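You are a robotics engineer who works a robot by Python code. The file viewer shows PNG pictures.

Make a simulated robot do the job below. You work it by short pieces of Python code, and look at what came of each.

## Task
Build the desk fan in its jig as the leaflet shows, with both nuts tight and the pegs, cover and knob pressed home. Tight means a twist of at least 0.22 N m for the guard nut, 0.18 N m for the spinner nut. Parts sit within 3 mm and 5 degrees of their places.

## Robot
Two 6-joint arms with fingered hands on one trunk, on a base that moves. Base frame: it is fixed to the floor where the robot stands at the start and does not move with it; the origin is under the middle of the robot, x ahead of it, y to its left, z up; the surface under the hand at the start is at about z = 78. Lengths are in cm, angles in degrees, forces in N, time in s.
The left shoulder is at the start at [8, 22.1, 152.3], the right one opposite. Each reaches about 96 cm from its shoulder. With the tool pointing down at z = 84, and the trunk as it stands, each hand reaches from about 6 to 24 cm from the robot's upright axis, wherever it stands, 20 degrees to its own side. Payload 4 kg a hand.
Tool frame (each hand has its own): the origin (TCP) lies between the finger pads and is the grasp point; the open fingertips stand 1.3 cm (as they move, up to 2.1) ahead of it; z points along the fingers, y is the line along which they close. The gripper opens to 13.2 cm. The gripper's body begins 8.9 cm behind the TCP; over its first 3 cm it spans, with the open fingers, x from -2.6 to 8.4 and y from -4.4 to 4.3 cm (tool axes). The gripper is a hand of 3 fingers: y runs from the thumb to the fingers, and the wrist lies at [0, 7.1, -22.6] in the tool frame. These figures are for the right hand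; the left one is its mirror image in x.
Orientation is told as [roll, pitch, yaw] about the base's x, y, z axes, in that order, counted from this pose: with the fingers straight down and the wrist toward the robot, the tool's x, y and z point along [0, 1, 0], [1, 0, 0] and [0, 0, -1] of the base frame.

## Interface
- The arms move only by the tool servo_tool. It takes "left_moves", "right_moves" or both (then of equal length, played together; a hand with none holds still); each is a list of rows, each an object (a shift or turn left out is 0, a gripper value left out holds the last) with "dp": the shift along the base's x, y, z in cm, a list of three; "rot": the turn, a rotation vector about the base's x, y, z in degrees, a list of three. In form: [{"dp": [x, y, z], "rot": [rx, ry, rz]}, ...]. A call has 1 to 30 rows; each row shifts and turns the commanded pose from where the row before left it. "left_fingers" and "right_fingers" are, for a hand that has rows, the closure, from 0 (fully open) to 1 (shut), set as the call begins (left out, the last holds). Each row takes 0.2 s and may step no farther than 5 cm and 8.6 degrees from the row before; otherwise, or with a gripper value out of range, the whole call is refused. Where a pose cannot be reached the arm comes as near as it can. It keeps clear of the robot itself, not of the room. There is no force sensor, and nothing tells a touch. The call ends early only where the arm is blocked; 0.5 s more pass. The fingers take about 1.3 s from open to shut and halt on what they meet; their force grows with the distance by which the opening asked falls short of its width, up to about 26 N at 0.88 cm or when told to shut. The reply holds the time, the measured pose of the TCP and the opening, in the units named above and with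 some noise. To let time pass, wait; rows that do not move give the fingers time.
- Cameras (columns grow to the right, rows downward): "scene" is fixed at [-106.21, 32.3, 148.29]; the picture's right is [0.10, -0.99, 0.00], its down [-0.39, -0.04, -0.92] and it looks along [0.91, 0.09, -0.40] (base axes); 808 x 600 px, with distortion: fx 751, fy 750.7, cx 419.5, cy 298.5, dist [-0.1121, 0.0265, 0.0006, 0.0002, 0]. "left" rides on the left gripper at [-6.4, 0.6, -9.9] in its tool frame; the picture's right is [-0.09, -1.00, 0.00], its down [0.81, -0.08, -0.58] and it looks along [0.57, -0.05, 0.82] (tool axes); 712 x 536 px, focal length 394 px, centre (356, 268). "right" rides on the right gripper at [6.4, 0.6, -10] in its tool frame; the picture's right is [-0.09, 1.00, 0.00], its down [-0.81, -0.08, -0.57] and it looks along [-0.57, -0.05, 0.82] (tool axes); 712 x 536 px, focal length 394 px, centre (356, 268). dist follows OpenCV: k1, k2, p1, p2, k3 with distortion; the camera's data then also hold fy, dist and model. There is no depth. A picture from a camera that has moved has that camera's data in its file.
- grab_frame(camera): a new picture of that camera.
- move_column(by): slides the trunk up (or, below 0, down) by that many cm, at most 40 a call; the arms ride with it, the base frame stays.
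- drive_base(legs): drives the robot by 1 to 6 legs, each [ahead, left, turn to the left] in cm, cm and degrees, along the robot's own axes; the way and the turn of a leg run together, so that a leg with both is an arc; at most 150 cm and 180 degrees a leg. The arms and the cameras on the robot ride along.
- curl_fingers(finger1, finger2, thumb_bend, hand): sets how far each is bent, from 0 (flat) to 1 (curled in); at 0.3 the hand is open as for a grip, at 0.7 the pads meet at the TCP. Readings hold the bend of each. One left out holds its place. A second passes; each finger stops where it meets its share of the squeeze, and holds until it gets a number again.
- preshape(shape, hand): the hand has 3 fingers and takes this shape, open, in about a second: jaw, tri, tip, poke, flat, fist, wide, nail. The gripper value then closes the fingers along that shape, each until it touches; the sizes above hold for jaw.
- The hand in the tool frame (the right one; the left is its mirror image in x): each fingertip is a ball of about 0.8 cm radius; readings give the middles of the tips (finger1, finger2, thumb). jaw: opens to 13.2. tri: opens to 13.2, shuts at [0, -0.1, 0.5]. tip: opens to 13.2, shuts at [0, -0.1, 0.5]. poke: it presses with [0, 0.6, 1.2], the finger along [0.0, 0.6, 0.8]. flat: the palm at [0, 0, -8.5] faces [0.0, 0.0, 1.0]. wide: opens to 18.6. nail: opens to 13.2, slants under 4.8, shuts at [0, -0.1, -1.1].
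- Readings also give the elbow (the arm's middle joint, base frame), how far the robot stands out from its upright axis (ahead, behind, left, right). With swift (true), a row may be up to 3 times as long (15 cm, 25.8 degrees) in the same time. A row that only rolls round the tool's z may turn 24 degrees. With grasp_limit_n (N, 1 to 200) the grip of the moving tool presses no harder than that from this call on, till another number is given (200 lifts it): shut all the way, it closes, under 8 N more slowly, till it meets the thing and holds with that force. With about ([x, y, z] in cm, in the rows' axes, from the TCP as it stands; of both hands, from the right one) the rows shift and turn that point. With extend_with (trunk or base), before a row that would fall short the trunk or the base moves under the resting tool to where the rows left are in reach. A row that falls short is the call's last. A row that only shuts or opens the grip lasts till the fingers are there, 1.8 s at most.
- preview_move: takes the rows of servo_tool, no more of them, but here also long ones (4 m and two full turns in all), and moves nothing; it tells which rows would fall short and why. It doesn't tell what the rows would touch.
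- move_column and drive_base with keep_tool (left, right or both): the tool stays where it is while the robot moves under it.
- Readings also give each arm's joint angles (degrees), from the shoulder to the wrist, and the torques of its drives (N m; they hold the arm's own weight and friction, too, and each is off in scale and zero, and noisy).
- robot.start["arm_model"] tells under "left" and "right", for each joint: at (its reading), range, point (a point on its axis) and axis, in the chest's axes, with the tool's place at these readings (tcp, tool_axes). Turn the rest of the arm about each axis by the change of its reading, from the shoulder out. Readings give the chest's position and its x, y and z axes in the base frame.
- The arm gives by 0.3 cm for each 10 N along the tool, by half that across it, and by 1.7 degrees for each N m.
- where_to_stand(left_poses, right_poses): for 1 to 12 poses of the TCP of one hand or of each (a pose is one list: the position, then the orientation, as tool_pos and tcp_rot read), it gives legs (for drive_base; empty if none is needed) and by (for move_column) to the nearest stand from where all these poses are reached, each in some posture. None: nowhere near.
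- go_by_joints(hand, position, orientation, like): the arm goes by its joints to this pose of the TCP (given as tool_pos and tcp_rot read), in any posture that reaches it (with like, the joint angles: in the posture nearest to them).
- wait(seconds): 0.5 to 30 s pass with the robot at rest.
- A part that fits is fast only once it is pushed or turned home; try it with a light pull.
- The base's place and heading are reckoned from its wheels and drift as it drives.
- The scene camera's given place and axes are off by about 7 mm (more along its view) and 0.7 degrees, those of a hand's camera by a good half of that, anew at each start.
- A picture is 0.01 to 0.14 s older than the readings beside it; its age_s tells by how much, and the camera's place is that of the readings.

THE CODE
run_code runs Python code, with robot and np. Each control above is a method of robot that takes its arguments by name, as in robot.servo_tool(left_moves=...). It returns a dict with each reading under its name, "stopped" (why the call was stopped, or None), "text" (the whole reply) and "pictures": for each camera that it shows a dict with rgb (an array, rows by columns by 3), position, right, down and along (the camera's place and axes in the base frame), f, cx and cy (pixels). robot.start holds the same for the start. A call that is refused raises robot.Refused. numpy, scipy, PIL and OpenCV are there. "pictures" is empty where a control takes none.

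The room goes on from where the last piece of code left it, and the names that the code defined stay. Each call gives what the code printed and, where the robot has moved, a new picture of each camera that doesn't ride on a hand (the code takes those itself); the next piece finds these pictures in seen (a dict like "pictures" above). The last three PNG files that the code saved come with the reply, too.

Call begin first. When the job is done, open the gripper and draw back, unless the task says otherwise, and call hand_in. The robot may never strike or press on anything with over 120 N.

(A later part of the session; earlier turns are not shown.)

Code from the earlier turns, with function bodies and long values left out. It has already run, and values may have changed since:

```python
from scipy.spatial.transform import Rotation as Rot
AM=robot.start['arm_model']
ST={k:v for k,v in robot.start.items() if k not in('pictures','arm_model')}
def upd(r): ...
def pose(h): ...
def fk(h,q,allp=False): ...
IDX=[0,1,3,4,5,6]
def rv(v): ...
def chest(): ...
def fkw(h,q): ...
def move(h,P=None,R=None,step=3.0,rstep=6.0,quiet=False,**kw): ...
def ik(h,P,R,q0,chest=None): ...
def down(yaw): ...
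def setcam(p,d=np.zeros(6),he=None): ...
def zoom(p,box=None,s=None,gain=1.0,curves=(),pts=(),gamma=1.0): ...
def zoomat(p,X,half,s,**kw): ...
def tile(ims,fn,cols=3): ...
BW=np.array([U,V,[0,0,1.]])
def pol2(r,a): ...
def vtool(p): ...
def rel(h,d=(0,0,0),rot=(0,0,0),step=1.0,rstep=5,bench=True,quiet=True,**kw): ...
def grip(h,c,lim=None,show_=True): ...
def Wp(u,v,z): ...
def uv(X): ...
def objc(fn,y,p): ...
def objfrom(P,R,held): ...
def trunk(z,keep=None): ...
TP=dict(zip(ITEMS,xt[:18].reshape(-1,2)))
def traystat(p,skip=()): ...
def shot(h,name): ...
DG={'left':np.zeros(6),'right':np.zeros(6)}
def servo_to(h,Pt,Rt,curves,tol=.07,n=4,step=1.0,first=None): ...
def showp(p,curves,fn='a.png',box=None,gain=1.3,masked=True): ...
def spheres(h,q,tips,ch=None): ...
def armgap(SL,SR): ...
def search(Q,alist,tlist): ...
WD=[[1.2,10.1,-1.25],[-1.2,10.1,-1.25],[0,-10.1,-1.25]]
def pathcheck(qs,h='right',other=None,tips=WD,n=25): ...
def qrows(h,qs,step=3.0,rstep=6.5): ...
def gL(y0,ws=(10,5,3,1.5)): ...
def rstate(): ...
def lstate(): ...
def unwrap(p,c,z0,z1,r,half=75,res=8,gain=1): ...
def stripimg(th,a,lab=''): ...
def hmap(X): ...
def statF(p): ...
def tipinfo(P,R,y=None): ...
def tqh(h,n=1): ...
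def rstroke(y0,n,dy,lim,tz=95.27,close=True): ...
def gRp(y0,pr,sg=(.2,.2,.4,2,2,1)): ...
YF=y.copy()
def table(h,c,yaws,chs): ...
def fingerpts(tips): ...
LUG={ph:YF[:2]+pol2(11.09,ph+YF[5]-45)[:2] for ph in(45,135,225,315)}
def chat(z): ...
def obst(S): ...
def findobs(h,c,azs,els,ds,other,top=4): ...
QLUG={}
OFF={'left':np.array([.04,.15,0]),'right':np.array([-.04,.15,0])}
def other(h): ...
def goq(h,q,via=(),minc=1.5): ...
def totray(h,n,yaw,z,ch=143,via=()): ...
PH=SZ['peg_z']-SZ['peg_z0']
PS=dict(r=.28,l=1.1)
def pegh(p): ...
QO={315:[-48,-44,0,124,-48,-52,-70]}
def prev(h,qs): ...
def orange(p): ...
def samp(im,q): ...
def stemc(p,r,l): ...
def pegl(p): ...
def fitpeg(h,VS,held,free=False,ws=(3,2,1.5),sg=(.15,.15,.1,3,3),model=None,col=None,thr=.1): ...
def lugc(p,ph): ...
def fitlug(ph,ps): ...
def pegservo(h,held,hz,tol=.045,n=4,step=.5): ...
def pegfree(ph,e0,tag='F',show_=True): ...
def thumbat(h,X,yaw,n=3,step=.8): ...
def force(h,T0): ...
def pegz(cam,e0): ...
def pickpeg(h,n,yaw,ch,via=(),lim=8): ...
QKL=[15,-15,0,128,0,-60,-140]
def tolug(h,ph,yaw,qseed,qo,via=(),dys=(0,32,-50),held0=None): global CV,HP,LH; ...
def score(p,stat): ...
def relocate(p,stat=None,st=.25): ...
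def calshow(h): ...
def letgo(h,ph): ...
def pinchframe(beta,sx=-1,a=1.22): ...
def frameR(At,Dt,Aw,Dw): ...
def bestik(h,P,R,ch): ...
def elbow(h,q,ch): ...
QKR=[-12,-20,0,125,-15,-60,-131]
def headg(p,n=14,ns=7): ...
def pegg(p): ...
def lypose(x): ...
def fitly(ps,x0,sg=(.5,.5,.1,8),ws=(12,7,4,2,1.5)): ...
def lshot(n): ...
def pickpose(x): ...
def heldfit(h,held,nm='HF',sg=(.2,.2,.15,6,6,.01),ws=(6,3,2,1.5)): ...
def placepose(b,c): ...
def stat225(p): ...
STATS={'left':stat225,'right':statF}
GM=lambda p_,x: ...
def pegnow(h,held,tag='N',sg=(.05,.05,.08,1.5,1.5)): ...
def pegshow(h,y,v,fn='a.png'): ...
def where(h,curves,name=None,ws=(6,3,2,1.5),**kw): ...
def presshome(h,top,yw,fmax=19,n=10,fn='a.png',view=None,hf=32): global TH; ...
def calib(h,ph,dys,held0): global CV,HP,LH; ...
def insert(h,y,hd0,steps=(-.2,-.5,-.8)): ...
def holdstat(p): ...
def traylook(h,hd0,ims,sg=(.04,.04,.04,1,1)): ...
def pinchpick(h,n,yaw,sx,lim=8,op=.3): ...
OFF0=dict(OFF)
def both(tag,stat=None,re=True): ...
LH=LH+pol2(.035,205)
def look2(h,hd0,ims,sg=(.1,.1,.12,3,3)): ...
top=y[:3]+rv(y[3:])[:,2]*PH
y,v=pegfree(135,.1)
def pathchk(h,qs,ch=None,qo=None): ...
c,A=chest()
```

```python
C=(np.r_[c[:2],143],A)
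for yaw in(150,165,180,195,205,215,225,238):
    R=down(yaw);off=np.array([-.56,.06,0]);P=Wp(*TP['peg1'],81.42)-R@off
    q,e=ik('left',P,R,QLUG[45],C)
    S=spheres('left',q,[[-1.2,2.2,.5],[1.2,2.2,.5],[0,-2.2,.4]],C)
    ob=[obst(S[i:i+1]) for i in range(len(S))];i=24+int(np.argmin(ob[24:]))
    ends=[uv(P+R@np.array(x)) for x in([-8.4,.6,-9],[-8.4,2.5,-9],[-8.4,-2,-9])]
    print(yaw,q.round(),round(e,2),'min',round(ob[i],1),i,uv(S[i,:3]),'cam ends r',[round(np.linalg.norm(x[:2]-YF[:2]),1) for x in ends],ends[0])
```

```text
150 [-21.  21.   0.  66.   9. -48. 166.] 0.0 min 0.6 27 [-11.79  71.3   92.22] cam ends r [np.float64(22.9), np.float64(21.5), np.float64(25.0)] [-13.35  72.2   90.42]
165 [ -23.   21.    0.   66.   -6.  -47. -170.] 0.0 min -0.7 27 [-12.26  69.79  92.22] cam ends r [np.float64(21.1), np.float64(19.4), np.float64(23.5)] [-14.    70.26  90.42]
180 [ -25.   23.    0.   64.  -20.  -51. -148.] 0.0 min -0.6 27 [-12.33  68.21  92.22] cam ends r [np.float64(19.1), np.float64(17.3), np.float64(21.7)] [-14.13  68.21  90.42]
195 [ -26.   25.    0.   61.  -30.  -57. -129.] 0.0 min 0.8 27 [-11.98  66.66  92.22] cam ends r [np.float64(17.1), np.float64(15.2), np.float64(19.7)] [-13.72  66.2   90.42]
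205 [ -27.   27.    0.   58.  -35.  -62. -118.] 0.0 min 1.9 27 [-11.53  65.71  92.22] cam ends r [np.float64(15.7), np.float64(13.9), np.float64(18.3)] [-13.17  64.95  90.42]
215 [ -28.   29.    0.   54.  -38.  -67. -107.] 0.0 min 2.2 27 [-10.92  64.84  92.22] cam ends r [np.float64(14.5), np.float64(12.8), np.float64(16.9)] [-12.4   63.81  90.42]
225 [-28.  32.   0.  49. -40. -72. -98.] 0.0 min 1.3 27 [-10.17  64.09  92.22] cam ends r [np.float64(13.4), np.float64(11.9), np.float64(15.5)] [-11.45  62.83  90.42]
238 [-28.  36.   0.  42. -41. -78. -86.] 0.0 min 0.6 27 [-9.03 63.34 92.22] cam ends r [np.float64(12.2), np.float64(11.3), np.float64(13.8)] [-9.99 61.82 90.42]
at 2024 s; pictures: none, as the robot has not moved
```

```python
rel('right',(3,-2,3),step=2)
pathchk('right',[ST['right_joint angles'],QKR])
if prev('right',[ST['right_joint angles'],QKR]): goq('right',QKR)
print(uv(pose('right')[0]),uv(pose('left')[0]))
upd(robot.preshape(shape='jaw',hand='left'));grip('left',1-3/13.2,10)
R=down(218);off=np.array([-.56,.06,0])
Pup=Wp(*TP['peg1'],81.42+14.6+8)-R@off
qup,e=ik('left',Pup,R,QLUG[45]);print(qup,e)
qmid,e=ik('left',Wp(-9,55,108),down(225),QLUG[45]);print(qmid,e)
pathchk('left',[ST['left_joint angles'],QKL,qmid,qup])
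pathchk('left',[ST['left_joint angles'],qmid,qup])
prev('left',[ST['left_joint angles'],QKL,qmid,qup])
```

```text
right ['gap 6.6 obst 4.1']
6 every row is in reach
right path gap 6.6 obst 4.1
[  8.64  50.51 105.6 ] [-27.43  46.73  98.88]
grip 0.7727272727272727 open 2.98 [0.61, 0.61, 0.61] [[-1.3, 2.34, 0.56], [1.2, 2.24, 0.44], [-0.03, -2.43, 0.46]]
[ -27.66   27.55    0.     69.43  -36.17  -79.88 -113.93] 7.350649719104437e-11
[ -33.06    8.06    0.    104.28  -39.35  -99.35 -113.8 ] 1.6131551775760518e-14
left ['gap 28.4 obst 6.4', 'gap 9.3 obst 8.9', 'gap 9.3 obst 4.7']
left ['gap 9.3 obst 2.9', 'gap 9.3 obst 4.7']
11 every row is in reach
at 2032 s; pictures: scene
```

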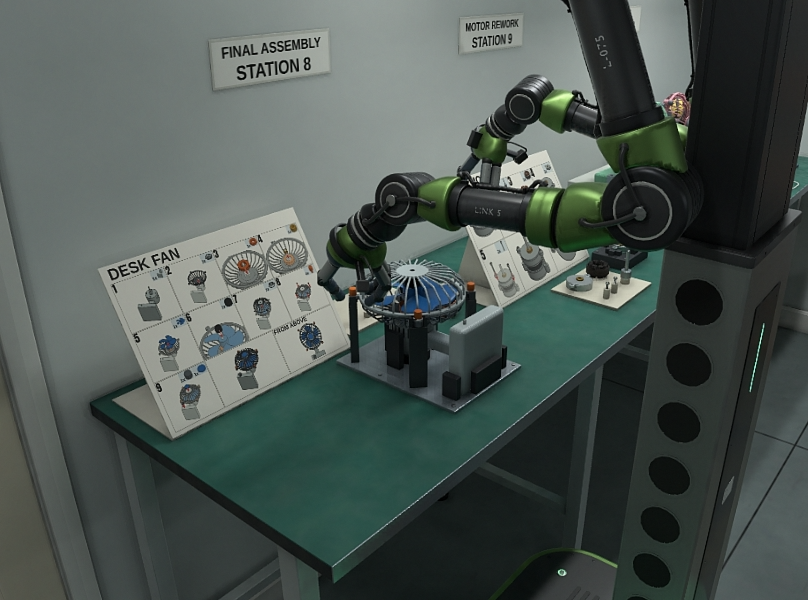

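```python
goq('left',qup,via=[QKL,qmid])
print(uv(pose('left')[0]),ST['left_joint angles'],ST['chest position'])
# check the descent by trunk
c,A=chest()
for ch in(157,152,147,143):
    C=(np.r_[c[:2],ch],A);S=spheres('left',ST['left_joint angles'],ST['left_fingertips'],C);S2=spheres('right',ST['right_joint angles'],ST['right_fingertips'],C)
    print(ch,'left obst %.1f right obst %.1f'%(obst(S),obst(S2)))
p=shot('left','t');showp(p,'a.png') if False else None
from PIL import Image
Image.fromarray(p['rgb']).save('a.png')
```

```text
left path gap 9.3 obst 4.7
[ -6.06  69.23 103.76] [-27.7, 27.4, 0.0, 69.8, -36.1, -80.0, -113.8] [0.54, 8.18, 157.63]
157 left obst 4.6 right obst 11.0
152 left obst 3.7 right obst 7.2
147 left obst 3.4 right obst 4.5
143 left obst 3.8 right obst 4.1
at 2037 s; pictures: scene, a.png
```

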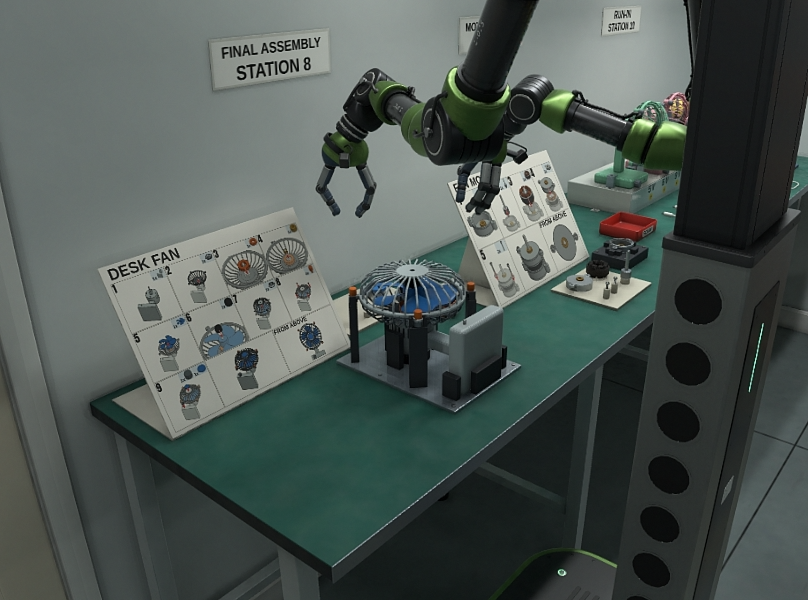

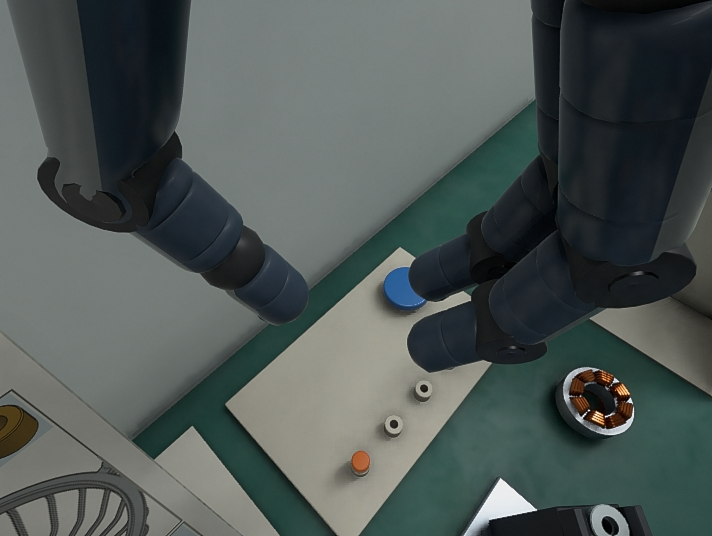

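```python
trunk(143)
print(ST['left_joint angles'],ST['right_joint angles'])
p=shot('left','t');p['d']=DG['left'].copy();setcam(p,p['d']);relocate(p,holdstat)
print(uv(vtool(p)[0]))
tile([zoom(p,(156,200,556,536),3,gain=1.5,curves=[np.concatenate(holdstat(p))])],'a.png',1)
```

```text
chest [0.6, 8.27, 142.91] L [-5.85 69.34 89.3 ] R [ 8.41 50.51 90.87] []
[-27.7, 27.5, 0.0, 69.6, -36.1, -79.9, -113.7] [-12.0, -19.9, 0.0, 124.9, -15.0, -60.0, -131.3]
left d [ 0.17  0.11 -0.3   0.18 -0.45 -0.18] [67, 76, 66, 70, 111, 111, 111, 111, 78, 111]
[-5.82 69.69 88.98]
at 2040 s; pictures: scene, a.png
```

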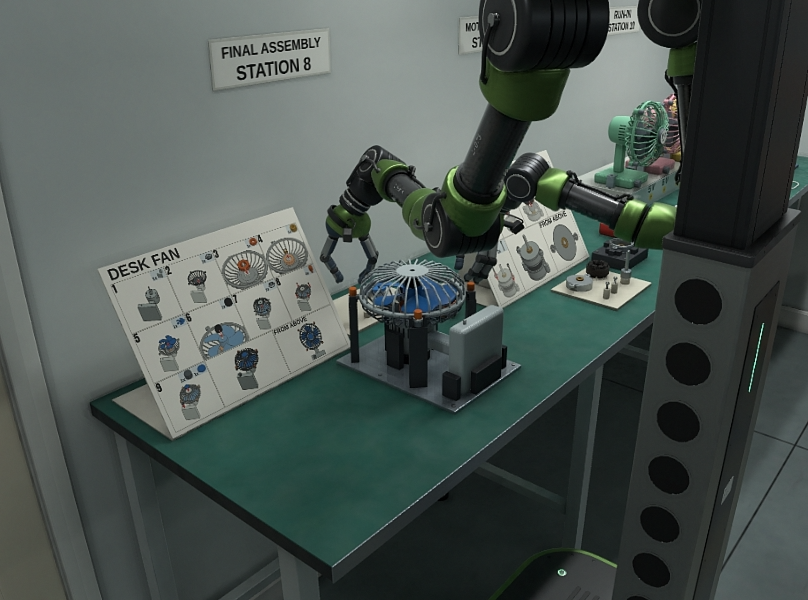

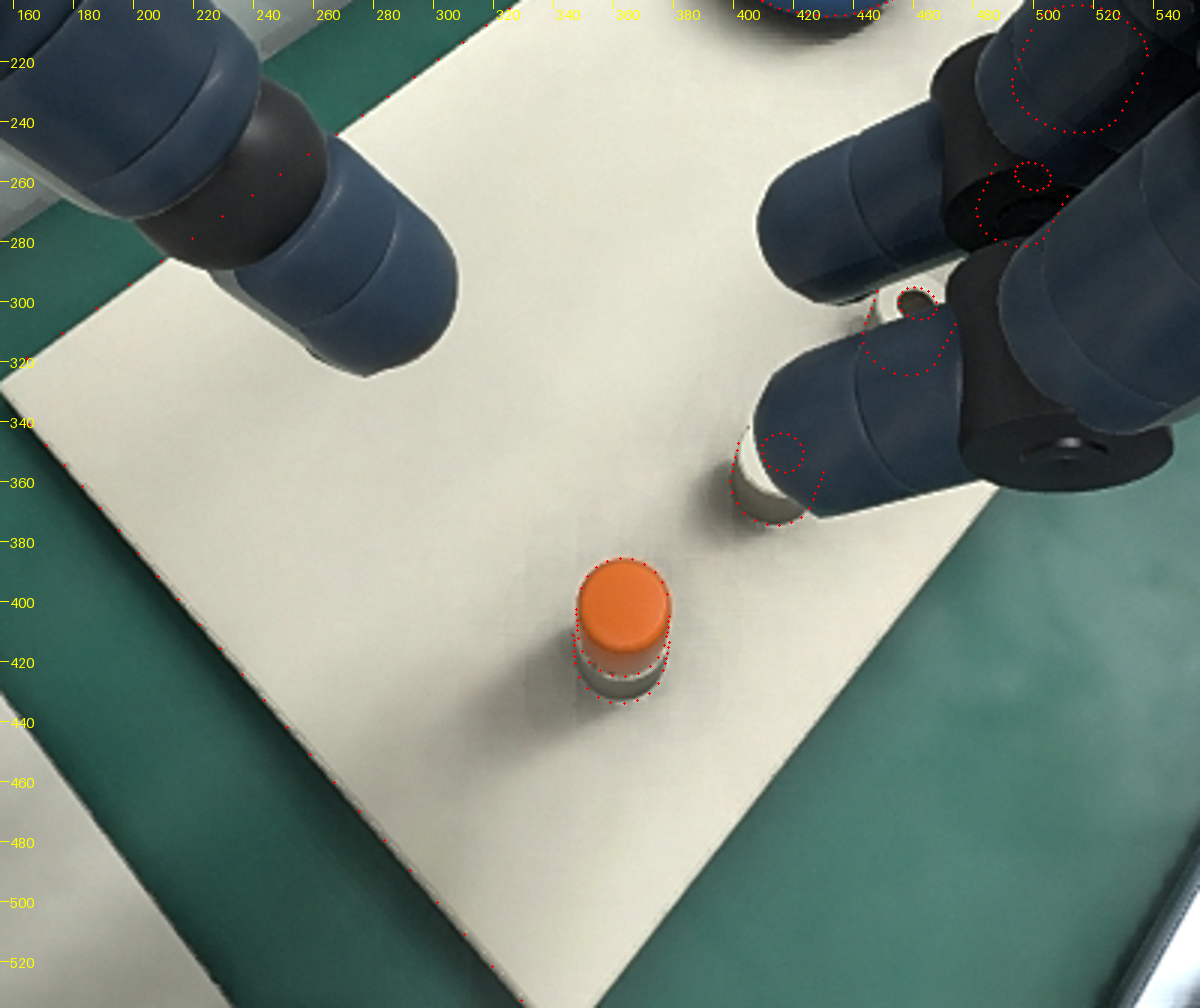

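```python
R=down(218);off=np.array([-.56,.06,0])
P,R_,p=servo_to('left',Wp(*TP['peg1'],85.5)-R@off,R,holdstat,tol=.15,n=2,step=.9)
hd=pinchpick('left','peg1',218,-1)
```

```text
err [0.06 0.54 3.48] [ 0.25 -0.53 -0.05]
 err [ 0.02 -0.02  0.02] [-0.16  0.13  0.01]
 err [ 0.03 -0.02  2.32] [-0.16  0.15  0.03]
 err [-0.02  0.01 -0.08] [-0.09  0.06  0.01]
 err [-0.02  0.01  1.7 ] [-0.09  0.06  0.01]
 err [-0.04  0.06  0.09] [ 0.6   0.11 -0.  ]
 err [ 0.06 -0.11  0.16] [-0.52  0.39  0.1 ]
 err [ 0.03  0.07 -0.12] [ 0.18 -0.42 -0.03]
 err [-0.03 -0.05 -0.08] [ 0.14  0.33 -0.  ]
grip 0.8787878787878788 open 1.58 [0.66, 0.65, 0.65] [[-1.21, 1.49, 0.52], [1.16, 1.64, 0.47], [0.02, -1.6, 0.37]]
grip 0.9772727272727273 open 0.88 [0.68, 0.71, 0.67] [[-1.22, 1.22, 0.45], [1.3, 0.74, 0.33], [0.02, -1.07, 0.35]]
held [-0.53  0.08  1.37]
n [23] med [0.54] held [-0.38  0.19  1.37] axis [ -2.43   0.65 -57.24] stem [0.29 1.36]
[[-1.22, 1.22, 0.45], [1.19, 0.53, 0.27], [0.02, -1.07, 0.35]]
at 2055 s; pictures: scene, a.png
```

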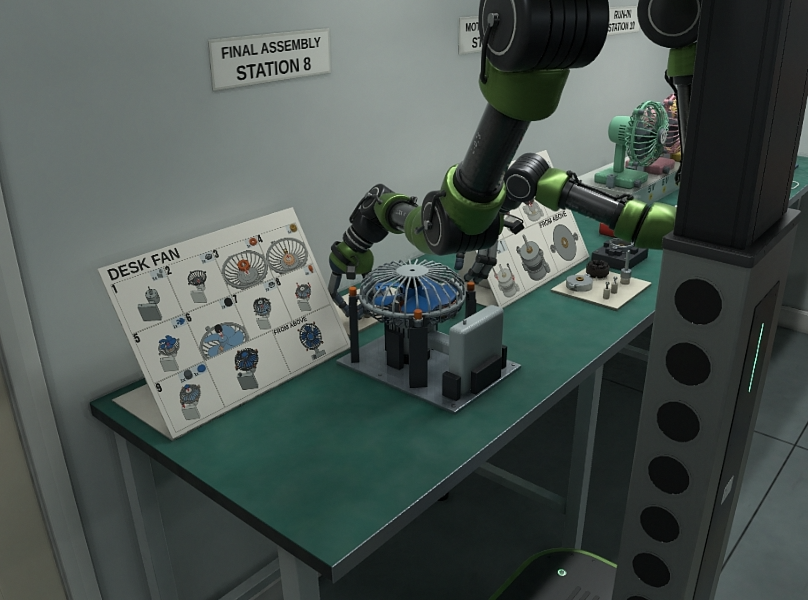

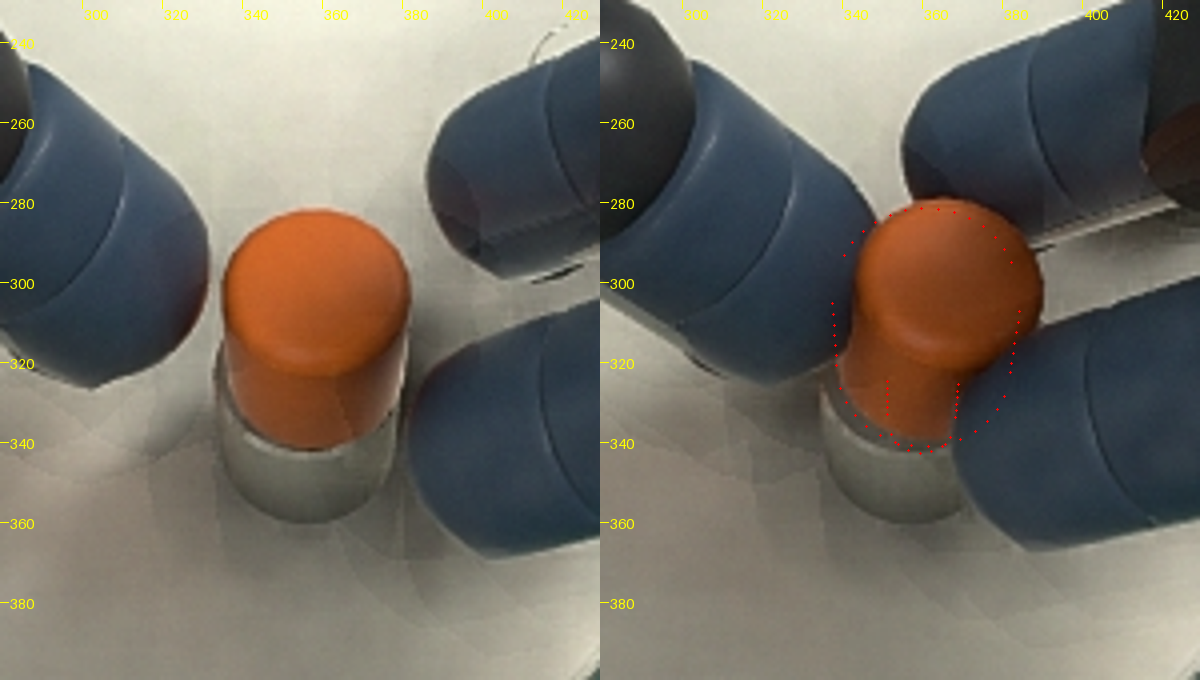

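```python
upd(robot.servo_tool(left_moves=[{}],grasp_limit_n=14))
upd(robot.curl_fingers(finger1=.70,thumb_bend=.695,hand='left'));upd(robot.wait(seconds=1))
print(ST['left_fingertips'],ST['left_bend'])
P,R_,p=where('left',lambda p:traystat(p,skip=('peg1',)),name='pk')
hd2,_=fitpeg('left',[{'left':p}],hd,ws=(9,6,4,2.5,1.5),sg=(.15,.15,.04,8,8),model=GM)
tile([zoom(p,(280,230,430,400),4,gain=2,curves=c_) for c_ in([],[np.concatenate(objc(pegg,objfrom(P,R_,hd2),p))])],'a.png',2)
```

```text
[[-1.2, 1.22, 0.69], [1.16, 0.39, 0.24], [0.03, -1.11, 0.48]] [0.67, 0.73, 0.69]
n [58] med [0.28] held [-0.39  0.2   1.38] axis [ -1.13   6.08 -56.97] stem [0.29 1.36]
at 2059 s; pictures: scene, a.png
```

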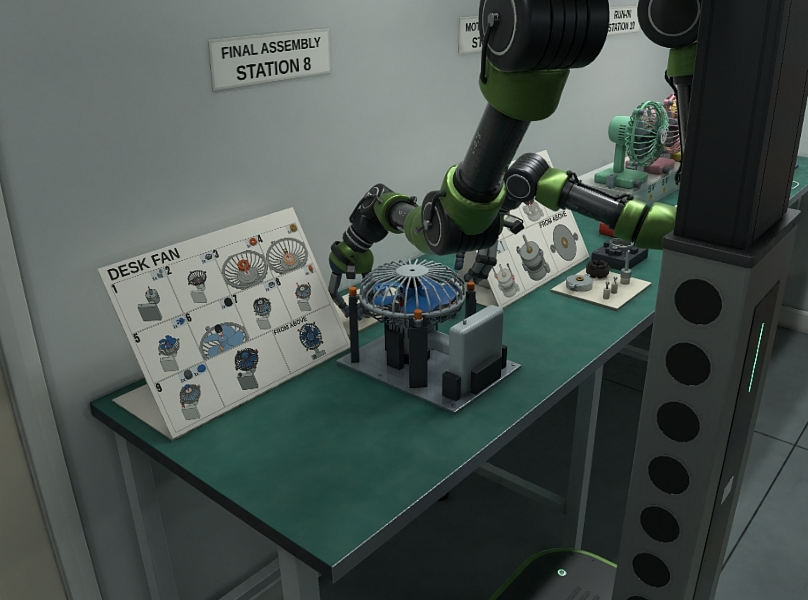

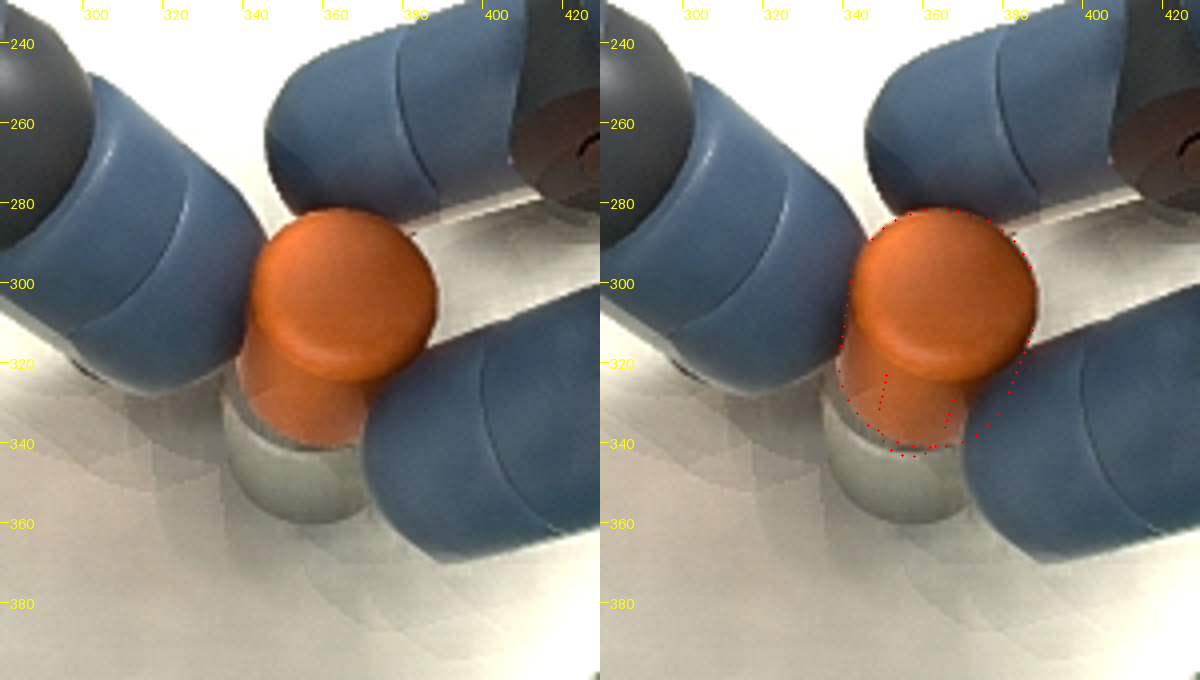

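```python
rel('left',(0,0,1.8),step=.3)
ims=[]
for i in range(3):
    P,R_,p=where('left',holdstat,name='pk')
    hd3,_=fitpeg('left',[{'left':p}],hd2,ws=(6,4,2.5,1.5),sg=(.15,.15,.08,6,6),model=GM);print(ST['left_fingertips'])
    ims.append(zoom(p,(290,240,420,400),3.5,gain=1.8,curves=[np.concatenate(objc(pegg,objfrom(P,R_,hd3),p))]))
    if i<2: upd(robot.wait(seconds=4))
tile(ims,'a.png',3)
```

```text
n [52] med [0.22] held [-0.35  0.28  1.32] axis [ -4.46  11.29 -56.  ] stem [0.29 1.36]
[[-1.22, 1.36, 0.77], [1.16, 0.39, 0.24], [-0.05, -0.9, 0.3]]
n [52] med [0.21] held [-0.35  0.28  1.32] axis [ -4.31  11.08 -56.05] stem [0.29 1.36]
[[-1.22, 1.36, 0.77], [1.16, 0.39, 0.24], [-0.05, -0.9, 0.3]]
n [53] med [0.25] held [-0.35  0.28  1.32] axis [ -4.37  11.24 -56.02] stem [0.29 1.36]
[[-1.22, 1.36, 0.77], [1.16, 0.39, 0.24], [-0.05, -0.9, 0.3]]
at 2070 s; pictures: scene, a.png
```

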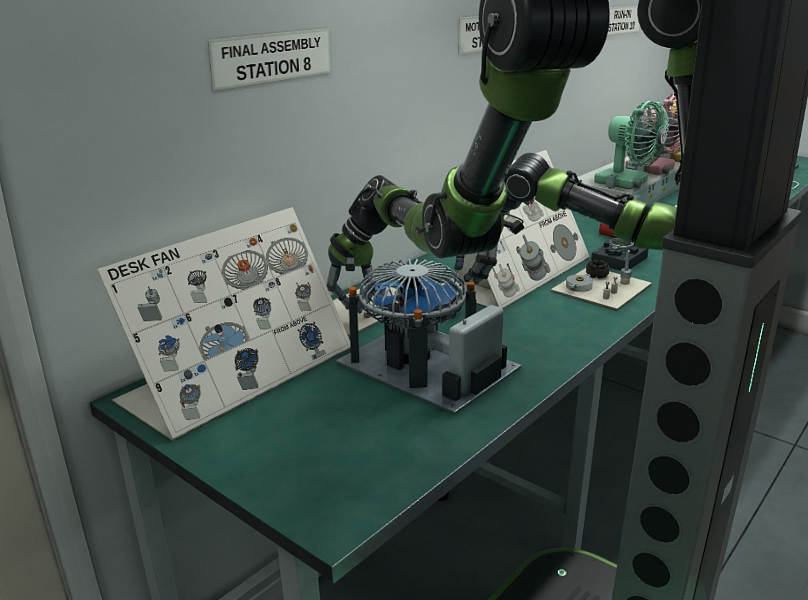

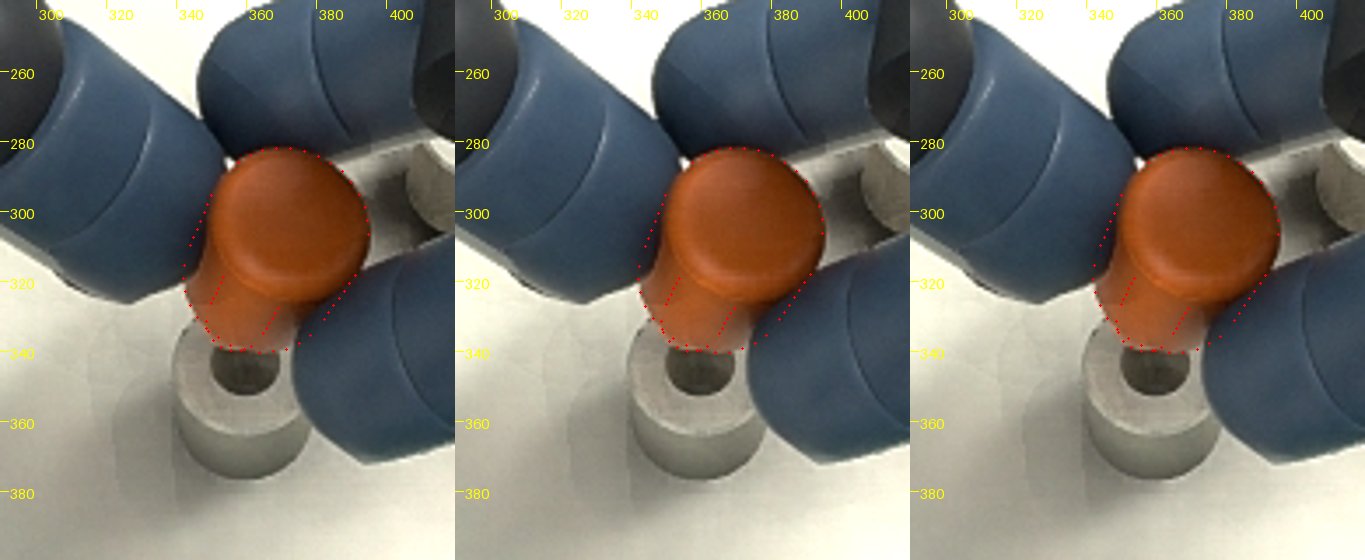

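```python
HP=hd3;print(HP)
c,A=chest();C=(np.r_[c[:2],157.6],A)
ax_t=HP[1][:,2] if np.array(HP[1]).shape==(3,3) else None;print(ax_t)
def tiltpose(h,held,yaw,X):
    R=down(yaw);a=R@held[1][:,2];w=np.cross(a,[0,0,1.]);w=w/np.linalg.norm(w)*np.arccos(a[2]);R=Rot.from_rotvec(w).as_matrix()@R
    return Wp(*X)-R@held[0],R
for yaw in(228,238,248,258):
    P,R=tiltpose('left',HP,yaw,[*LUG[45],92.9]);q,e=ik('left',P,R,QLUG[45],C);rg=np.array(AM['left']['range'])
    S=spheres('left',q,ST['left_fingertips'],C)
    print(yaw,q.round(),round(e,2),'margin',np.minimum(q-rg[:,0],rg[:,1]-q)[IDX].min().round(),'obst',round(obst(S[24:]),1),'tips r,z',[(round(np.linalg.norm(uv(P+R@np.array(t))[:2]-YF[:2]),2),round((P+R@np.array(t))[2],2)) for t in ST['left_fingertips']])
    if yaw==238: S238=S
for qo in([-23,-29,0,117,-38,-52,-87],[-4,-25,0,115,-6,-40,-132]):
    P,R=fk('right',np.array(qo,float));P=C[1]@P+C[0];R=C[1]@R;cam=uv(P+R@np.array([6.4,.6,-10]));d=cam-np.r_[LUG[45],92.5]
    S=spheres('right',qo,WD,C)
    print(qo,'cam',cam,'az',round(np.degrees(np.arctan2(d[1],d[0]))),'el',round(np.degrees(np.arctan2(d[2],np.hypot(*d[:2])))),'d',round(np.linalg.norm(d),1),'gap',round(armgap(S,S238),1),'obst',round(obst(S),1))
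```

```text
(array([-0.35,  0.28,  1.32]), array([[ 0.79,  0.61, -0.08],
       [ 0.61, -0.77,  0.2 ],
       [ 0.06, -0.2 , -0.98]]))
[-0.08  0.2  -0.98]
228 [-33.  22.   0.  63. -29. -85. -98.] 0.0 margin 30.0 obst 5.8 tips r,z [(np.float64(10.37), np.float64(93.72)), (np.float64(12.68), np.float64(93.86)), (np.float64(11.48), np.float64(93.64))]
238 [-33.  23.   0.  62. -29. -89. -90.] 0.0 margin 26.0 obst 5.5 tips r,z [(np.float64(10.56), np.float64(93.72)), (np.float64(12.63), np.float64(93.86)), (np.float64(11.24), np.float64(93.64))]
248 [-32.  23.   0.  61. -27. -93. -81.] 0.0 margin 22.0 obst 5.3 tips r,z [(np.float64(10.77), np.float64(93.72)), (np.float64(12.54), np.float64(93.86)), (np.float64(11.0), np.float64(93.64))]
258 [-32.  24.   0.  61. -26. -97. -73.] 0.0 margin 18.0 obst 5.1 tips r,z [(np.float64(10.99), np.float64(93.72)), (np.float64(12.42), np.float64(93.86)), (np.float64(10.75), np.float64(93.64))]
[-23, -29, 0, 117, -38, -52, -87] cam [ 14.43  38.03 104.14] az -50 el 25 d 28.0 gap 9.9 obst 6.1
[-4, -25, 0, 115, -6, -40, -132] cam [ 18.73  43.22 104.37] az -35 el 25 d 27.8 gap 10.7 obst 8.1
at 2070 s; pictures: none, as the robot has not moved
```

```python
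h='left'
rel(h,(0,0,102.5-pose(h)[0][2]-(157.6-ST['chest position'][2])),step=1.2)
trunk(157.6)
P,R=tiltpose('left',HP,250,[*LUG[45],92.9]);q45,e=ik('left',P,R,QLUG[45]);S45=spheres('left',q45,ST['left_fingertips'])
findobs('right',[*LUG[45],92.8],(-30,-20,-10,0,10),(12,18,25),(21,25),S45)
p=shot('left','t');print(ST['left_fingertips']);P_,R_=pose('left')
hd4,_=fitpeg('left',[{'left':p}],HP,ws=(4,2.5,1.5),sg=(.15,.15,.08,6,6),model=GM)
```

```text
chest [0.66, 8.24, 157.62] L [ -6.12  68.7  102.67] R [  8.59  50.48 105.54] []
[[-1.22, 1.49, 0.75], [1.16, 0.39, 0.24], [-0.05, -0.9, 0.3]]
n [54] med [0.27] held [-0.31  0.27  1.36] axis [ -4.55  12.25 -55.79] stem [0.29 1.36]
at 2074 s; pictures: scene
```

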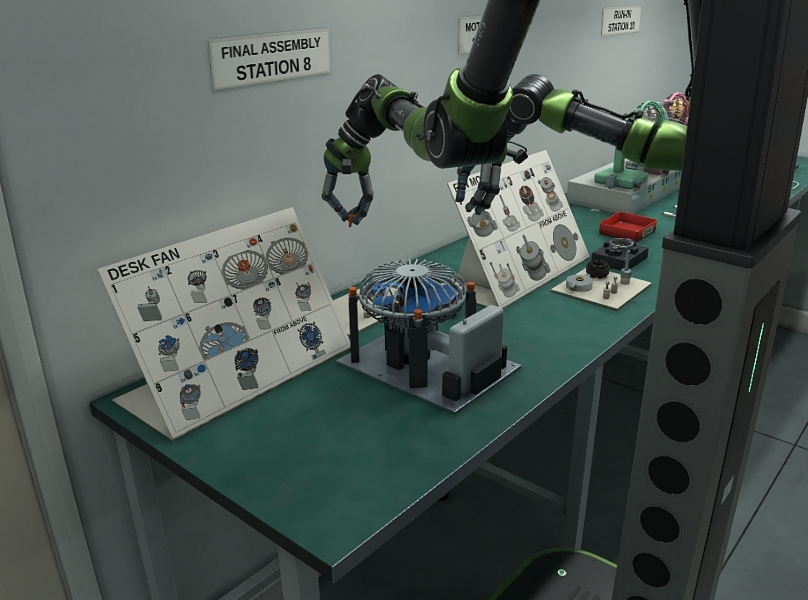

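```python
from scipy.optimize import least_squares
def obsq(h,X,az,el,d,SO,seed,tips=None):
    tips=WD if tips is None else tips
    s=1 if h=='right' else -1;rg=np.array(AM[h]['range']);C=chest();X=np.array(X,float)
    tgt=X+d*np.array([np.cos(np.radians(el))*np.cos(np.radians(az)),np.cos(np.radians(el))*np.sin(np.radians(az)),np.sin(np.radians(el))])
    def geo(x):
        q=np.zeros(7);q[IDX]=x;P,R=fkw(h,q);cam=uv(P+R@np.array([s*6.4,.6,-10]));al=(R@np.array([-s*.57,-.05,.82]))@BW.T;dd=X-cam
        return q,cam,np.degrees(np.arccos(np.clip(al@dd/np.linalg.norm(dd)/np.linalg.norm(al),-1,1))),P,R
    def f(x):
        q,cam,ang,P,R=geo(x);S=spheres(h,q,tips)
        return np.r_[(cam-tgt)*[1,1,1.5],max(0,ang-14)*.8,ang*.05,max(0,4-armgap(S,SO))*3,max(0,3.5-obst(S))*3,max(0,-30-q[1])*.3]
    r=least_squares(f,np.array(seed,float)[IDX],bounds=(rg[IDX,0]+6,rg[IDX,1]-6),max_nfev=40,diff_step=1e-3)
    q,cam,ang,P,R=geo(r.x);S=spheres(h,q,tips);dd=cam-X
    print(q.round(),'az %.0f el %.0f d %.1f off %.0f gap %.1f obst %.1f'%(np.degrees(np.arctan2(dd[1],dd[0])),np.degrees(np.arctan2(dd[2],np.hypot(*dd[:2]))),np.linalg.norm(dd),ang,armgap(S,SO),obst(S)))
    return q
QQ={}
for az,el,d in((-25,18,23),(-10,18,23),(5,20,23),(-15,22,26)):
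    QQ[az]=obsq('right',[*LUG[45],92.8],az,el,d,S45,[-4,-25,0,115,-6,-40,-132])
```

```text
[   1.  -16.    0.  102.   17.  -40. -150.] az -25 el 18 d 23.0 off 1 gap 8.9 obst 5.2
[   7.   -3.    0.   91.   29.  -59. -164.] az -10 el 18 d 23.0 off 0 gap 8.3 obst 5.1
[   3.   11.    0.   76.   23.  -72. -166.] az 5 el 21 d 22.5 off 3 gap 6.8 obst 3.4
[   8.  -10.    0.  102.   25.  -55. -165.] az -15 el 22 d 26.0 off 0 gap 10.3 obst 7.1
at 2074 s; pictures: none, as the robot has not moved
```

```python
HP=hd4;QO[45]=QQ[-10].round()
OFF['left']=np.array([-.4,.3,0])
Pl,Rl=tiltpose('left',HP,250,[*(LUG[45]+pol2(.3,45)[:2]),97.0])
q,e=ik('left',Pl,Rl,q45);q2,e=ik('left',Pl+[0,0,4],Rl,q)
print(q.round(),q2.round());pathchk('left',[ST['left_joint angles'],q2,q])
move('left',Pl+[0,0,4],Rl,step=1.5,rstep=4,quiet=True);move('left',Pl,Rl,step=1.2,quiet=True)
print(uv(pose('left')[0]),ST['left_fingertips'])
upd(robot.preshape(shape='wide',hand='right'))
pathchk('right',[ST['right_joint angles'],QO[45]])
if prev('right',[ST['right_joint angles'],QO[45]]): goq('right',QO[45])
LASTS={};DG['left']=np.array([-0.27,0.31,0.1,0,0.2,-0.1]);DG['right']=np.array([-.22,.27,0,0,-.1,-.2])
ims=[]
for c_ in('left','right'):
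    p=shot(c_,'t');p['d']=DG[c_].copy();setcam(p,p['d']);relocate(p,STATS[c_]);ims.append(zoom(p,(0,0,712,536),1.3,gain=1.3,curves=[np.concatenate(statF(p))]))
tile(ims,'a.png',2)
```

```text
[ -32.   23.    0.   69.  -27. -100.  -83.] [ -32.   22.    0.   76.  -27. -106.  -87.]
left ['gap 6.9 obst 5.5', 'gap 6.9 obst 2.8']
[-2.21 58.32 98.3 ] [[-1.22, 1.49, 0.75], [1.16, 0.39, 0.24], [-0.05, -0.9, 0.3]]
right ['gap 6.8 obst 5.1']
3 every row is in reach
right path gap 6.8 obst 5.1
left d [-0.04  0.28  0.14 -0.17  0.12 -0.2 ] [42, 105, 32, 25, 43, 98, 30, 104, 24, 105]
right d [ 0.18  0.   -0.02 -0.08 -0.11 -0.07] [351, 235, 264, 350, 230, 348, 349, 209, 345, 244]
at 2082 s; pictures: scene, a.png
```

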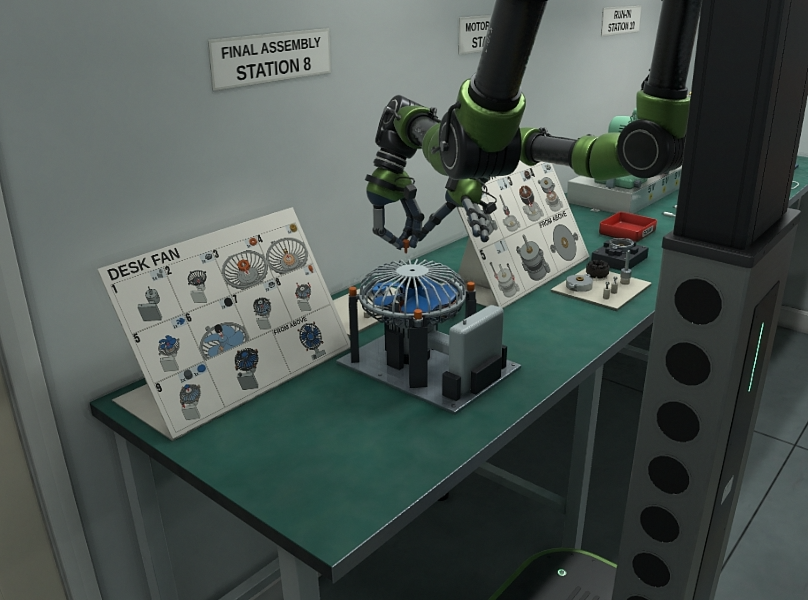

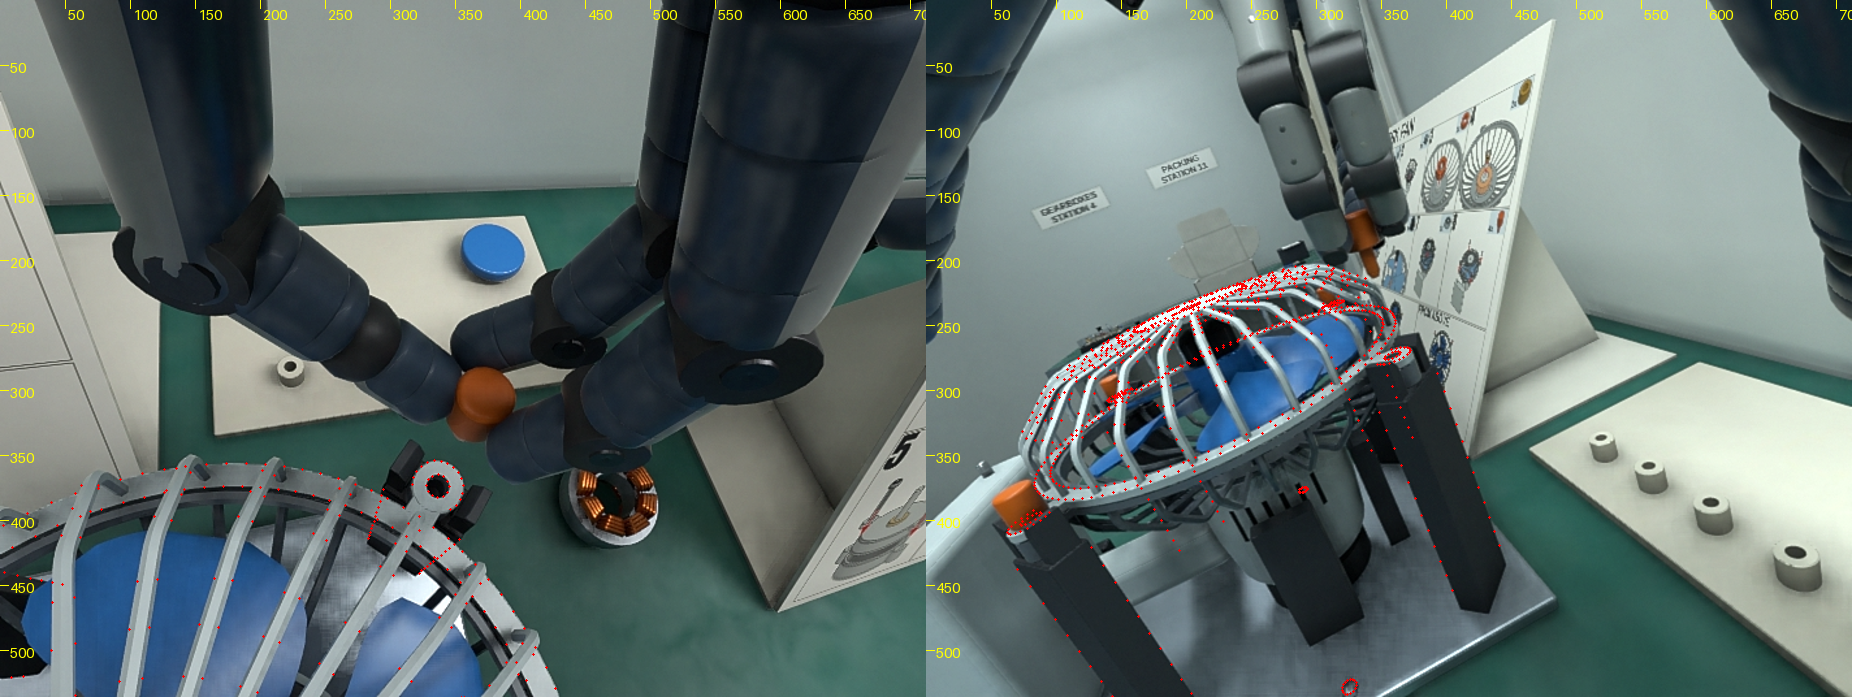

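```python
SO=spheres('right',ST['right_joint angles'],ST['right_fingertips']);rg=np.array(AM['left']['range'])
for yaw in(205,215,262):
    P,R=tiltpose('left',HP,yaw,[*LUG[45],97]);q,e=ik('left',P,R,q45);S=spheres('left',q,ST['left_fingertips'])
    print(yaw,q.round(),round(e,2),np.minimum(q-rg[:,0],rg[:,1]-q)[IDX].min().round(),round(armgap(S,SO),1),round(obst(S),1))
calib('left',45,(0,-22,-22),HP)
```

```text
205 [ -33.   19.    0.   74.  -25.  -82. -123.] 0.0 33.0 8.0 1.9
215 [ -33.   20.    0.   73.  -27.  -86. -114.] 0.0 29.0 8.0 2.1
262 [ -31.   22.    0.   70.  -25. -105.  -73.] 0.0 10.0 7.9 2.5
right d [ 0.18  0.   -0.02 -0.09 -0.11 -0.06] [348, 347, 347, 346, 347, 348, 349, 188, 345, 244]
left d [-0.03  0.28  0.14 -0.18  0.12 -0.19] [107, 39, 30, 107, 107, 78, 30, 107, 23, 107]
[[108, 356], [105, 351], [125, 353]]
n [49, 53, 50, 56, 49, 47] med [0.19 0.46 0.26 0.32 0.29 0.24] held [-0.31  0.27  1.34] axis [ -4.53  12.67 -55.7 ] stem [0.29 1.36]
n [44, 44, 44, 44, 44, 44] med [0.15 0.22 0.13 0.22 0.23 0.21]
lug [-1.95 57.46 92.26] [ 0.01  0.01 -0.  ]
at 2091 s; pictures: scene, a.png
```

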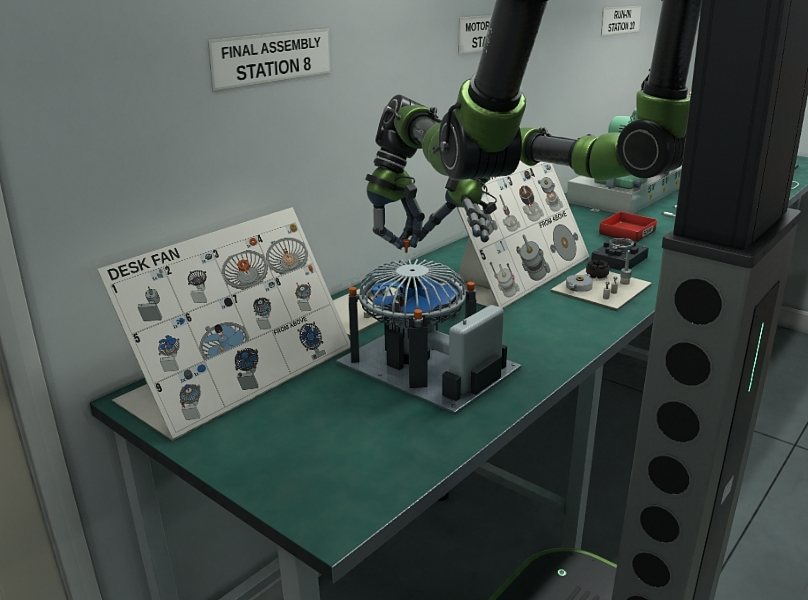

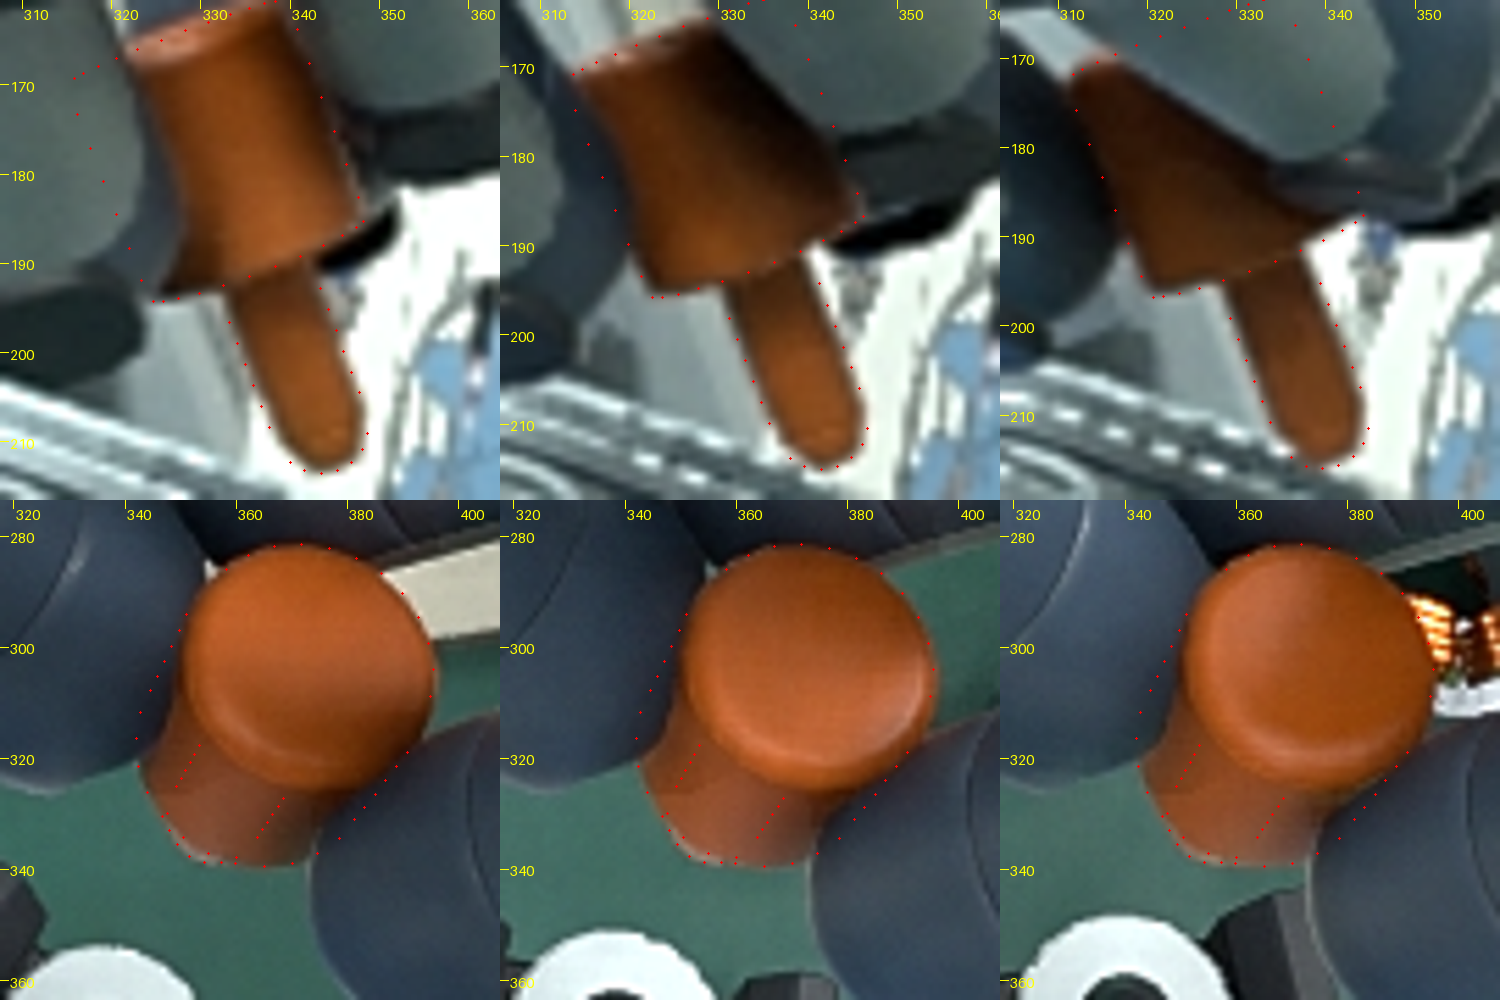

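```python
y,v,hd=pegservo('left',HP,1.3,tol=.07,n=3,step=.6)
y,v,hd=pegservo('left',HP,.3,tol=.045,n=4,step=.35)
def look3(h,hd0,ims,sg=(.08,.08,.1,2,2)):
    o=other(h);v=both('N');h1,_=fitpeg(h,[v],hd0,ws=(4,2.5,1.5),sg=sg,model=GM)
    y=objfrom(*vtool(v[h]),h1);a=rv(y[3:])[:,2]
    print('   tip',y[:3]-a*PS['l']-LH,'lean',a[:2]*57.3,'e %.2f'%(y[2]-LH[2]),'TCP',uv(pose(h)[0]),ST[h+'_fingertips'],[round(score(p,STATS[c])) for c,p in v.items()])
    ims+=[zoomat(v[o],Wp(*LH)+[0,0,1],36,6.5,gain=1.6,curves=[np.concatenate(objc(pegg,y,v[o])+objc(lambda p_:lugc(p_,45),np.r_[LH,0,0,0],v[o]))]),zoom(v[h],(295,255,435,395),3.35,gain=1.5,curves=[np.concatenate(objc(pegg,y,v[h])+objc(lambda p_:lugc(p_,45),np.r_[LH,0,0,0],v[h]))])]
    return y,v,h1
ims=[];y,v,hd=look3('left',HP,ims);tile(ims,'a.png',2)
```

```text
n [50, 55] med [0.16 0.32] held [-0.31  0.28  1.36] axis [ -4.44  12.82 -55.67] stem [0.29 1.36]
  tip off [0.2  0.5  3.49] lean [ 0.41 -0.12] e 4.85 TCP [-2.08 58.16 98.27] [[-1.22, 1.49, 0.75], [1.16, 0.39, 0.24], [-0.05, -0.9, 0.3]] scores [106, 351]
n [47, 56] med [0.26 0.4 ] held [-0.31  0.25  1.34] axis [ -4.69  14.59 -55.21] stem [0.29 1.36]
  tip off [-0.03 -0.02  1.35] lean [ 1.36 -0.89] e 2.71 TCP [-2.18 57.76 96.1 ] [[-1.22, 1.49, 0.75], [1.16, 0.39, 0.24], [-0.05, -0.9, 0.3]] scores [104, 315]
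n [47, 55] med [0.31 0.28] held [-0.31  0.25  1.34] axis [ -4.96  14.72 -55.15] stem [0.29 1.36]
  tip off [-0.08  0.07  1.25] lean [ 0.01 -0.39] e 2.61 TCP [-2.33 57.96 96.1 ] [[-1.22, 1.49, 0.75], [1.16, 0.39, 0.24], [-0.05, -0.9, 0.3]] scores [97, 321]
n [49, 55] med [0.32 0.27] held [-0.31  0.25  1.34] axis [ -5.05  14.8  -55.12] stem [0.29 1.36]
  tip off [-0.08  0.07  1.25] lean [ 0.05 -0.53] e 2.61 TCP [-2.33 57.96 96.1 ] [[-1.22, 1.49, 0.75], [1.16, 0.39, 0.24], [-0.05, -0.9, 0.3]] scores [99, 316]
n [50, 53] med [0.39 0.26] held [-0.29  0.25  1.32] axis [ -6.4   14.75 -55.  ] stem [0.29 1.36]
  tip off [0.04 0.   0.27] lean [-0.01 -1.38] e 1.63 TCP [-2.3  57.78 95.11] [[-1.22, 1.49, 0.75], [1.16, 0.39, 0.24], [-0.05, -0.9, 0.3]] scores [85, 318]
n [50, 53] med [0.34 0.19] held [-0.3   0.25  1.35] axis [ -5.06  14.58 -55.18] stem [0.29 1.36]
  tip off [ 0.04 -0.07  0.33] lean [0.01 1.34] e 1.69 TCP [-2.29 57.78 95.14] [[-1.22, 1.49, 0.75], [1.16, 0.39, 0.24], [-0.05, -0.9, 0.3]] scores [84, 316]
n [48, 54] med [0.31 0.27] held [-0.29  0.26  1.36] axis [ -5.49  13.66 -55.38] stem [0.29 1.36]
  tip off [ 0.05 -0.03  0.25] lean [-0.81  0.08] e 1.61 TCP [-2.27 57.76 95.12] [[-1.22, 1.49, 0.75], [1.16, 0.39, 0.24], [-0.05, -0.9, 0.3]] scores [82, 313]
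n [48, 55] med [0.33 0.18] held [-0.3   0.25  1.36] axis [ -4.91  14.95 -55.1 ] stem [0.29 1.36]
   tip [-0.   -0.03  0.25] lean [0.64 0.15] e 1.61 TCP [-2.28 57.76 95.12] [[-1.22, 1.49, 0.75], [1.16, 0.39, 0.24], [-0.05, -0.9, 0.3]] [82, 310]
at 2104 s; pictures: scene, a.png
```

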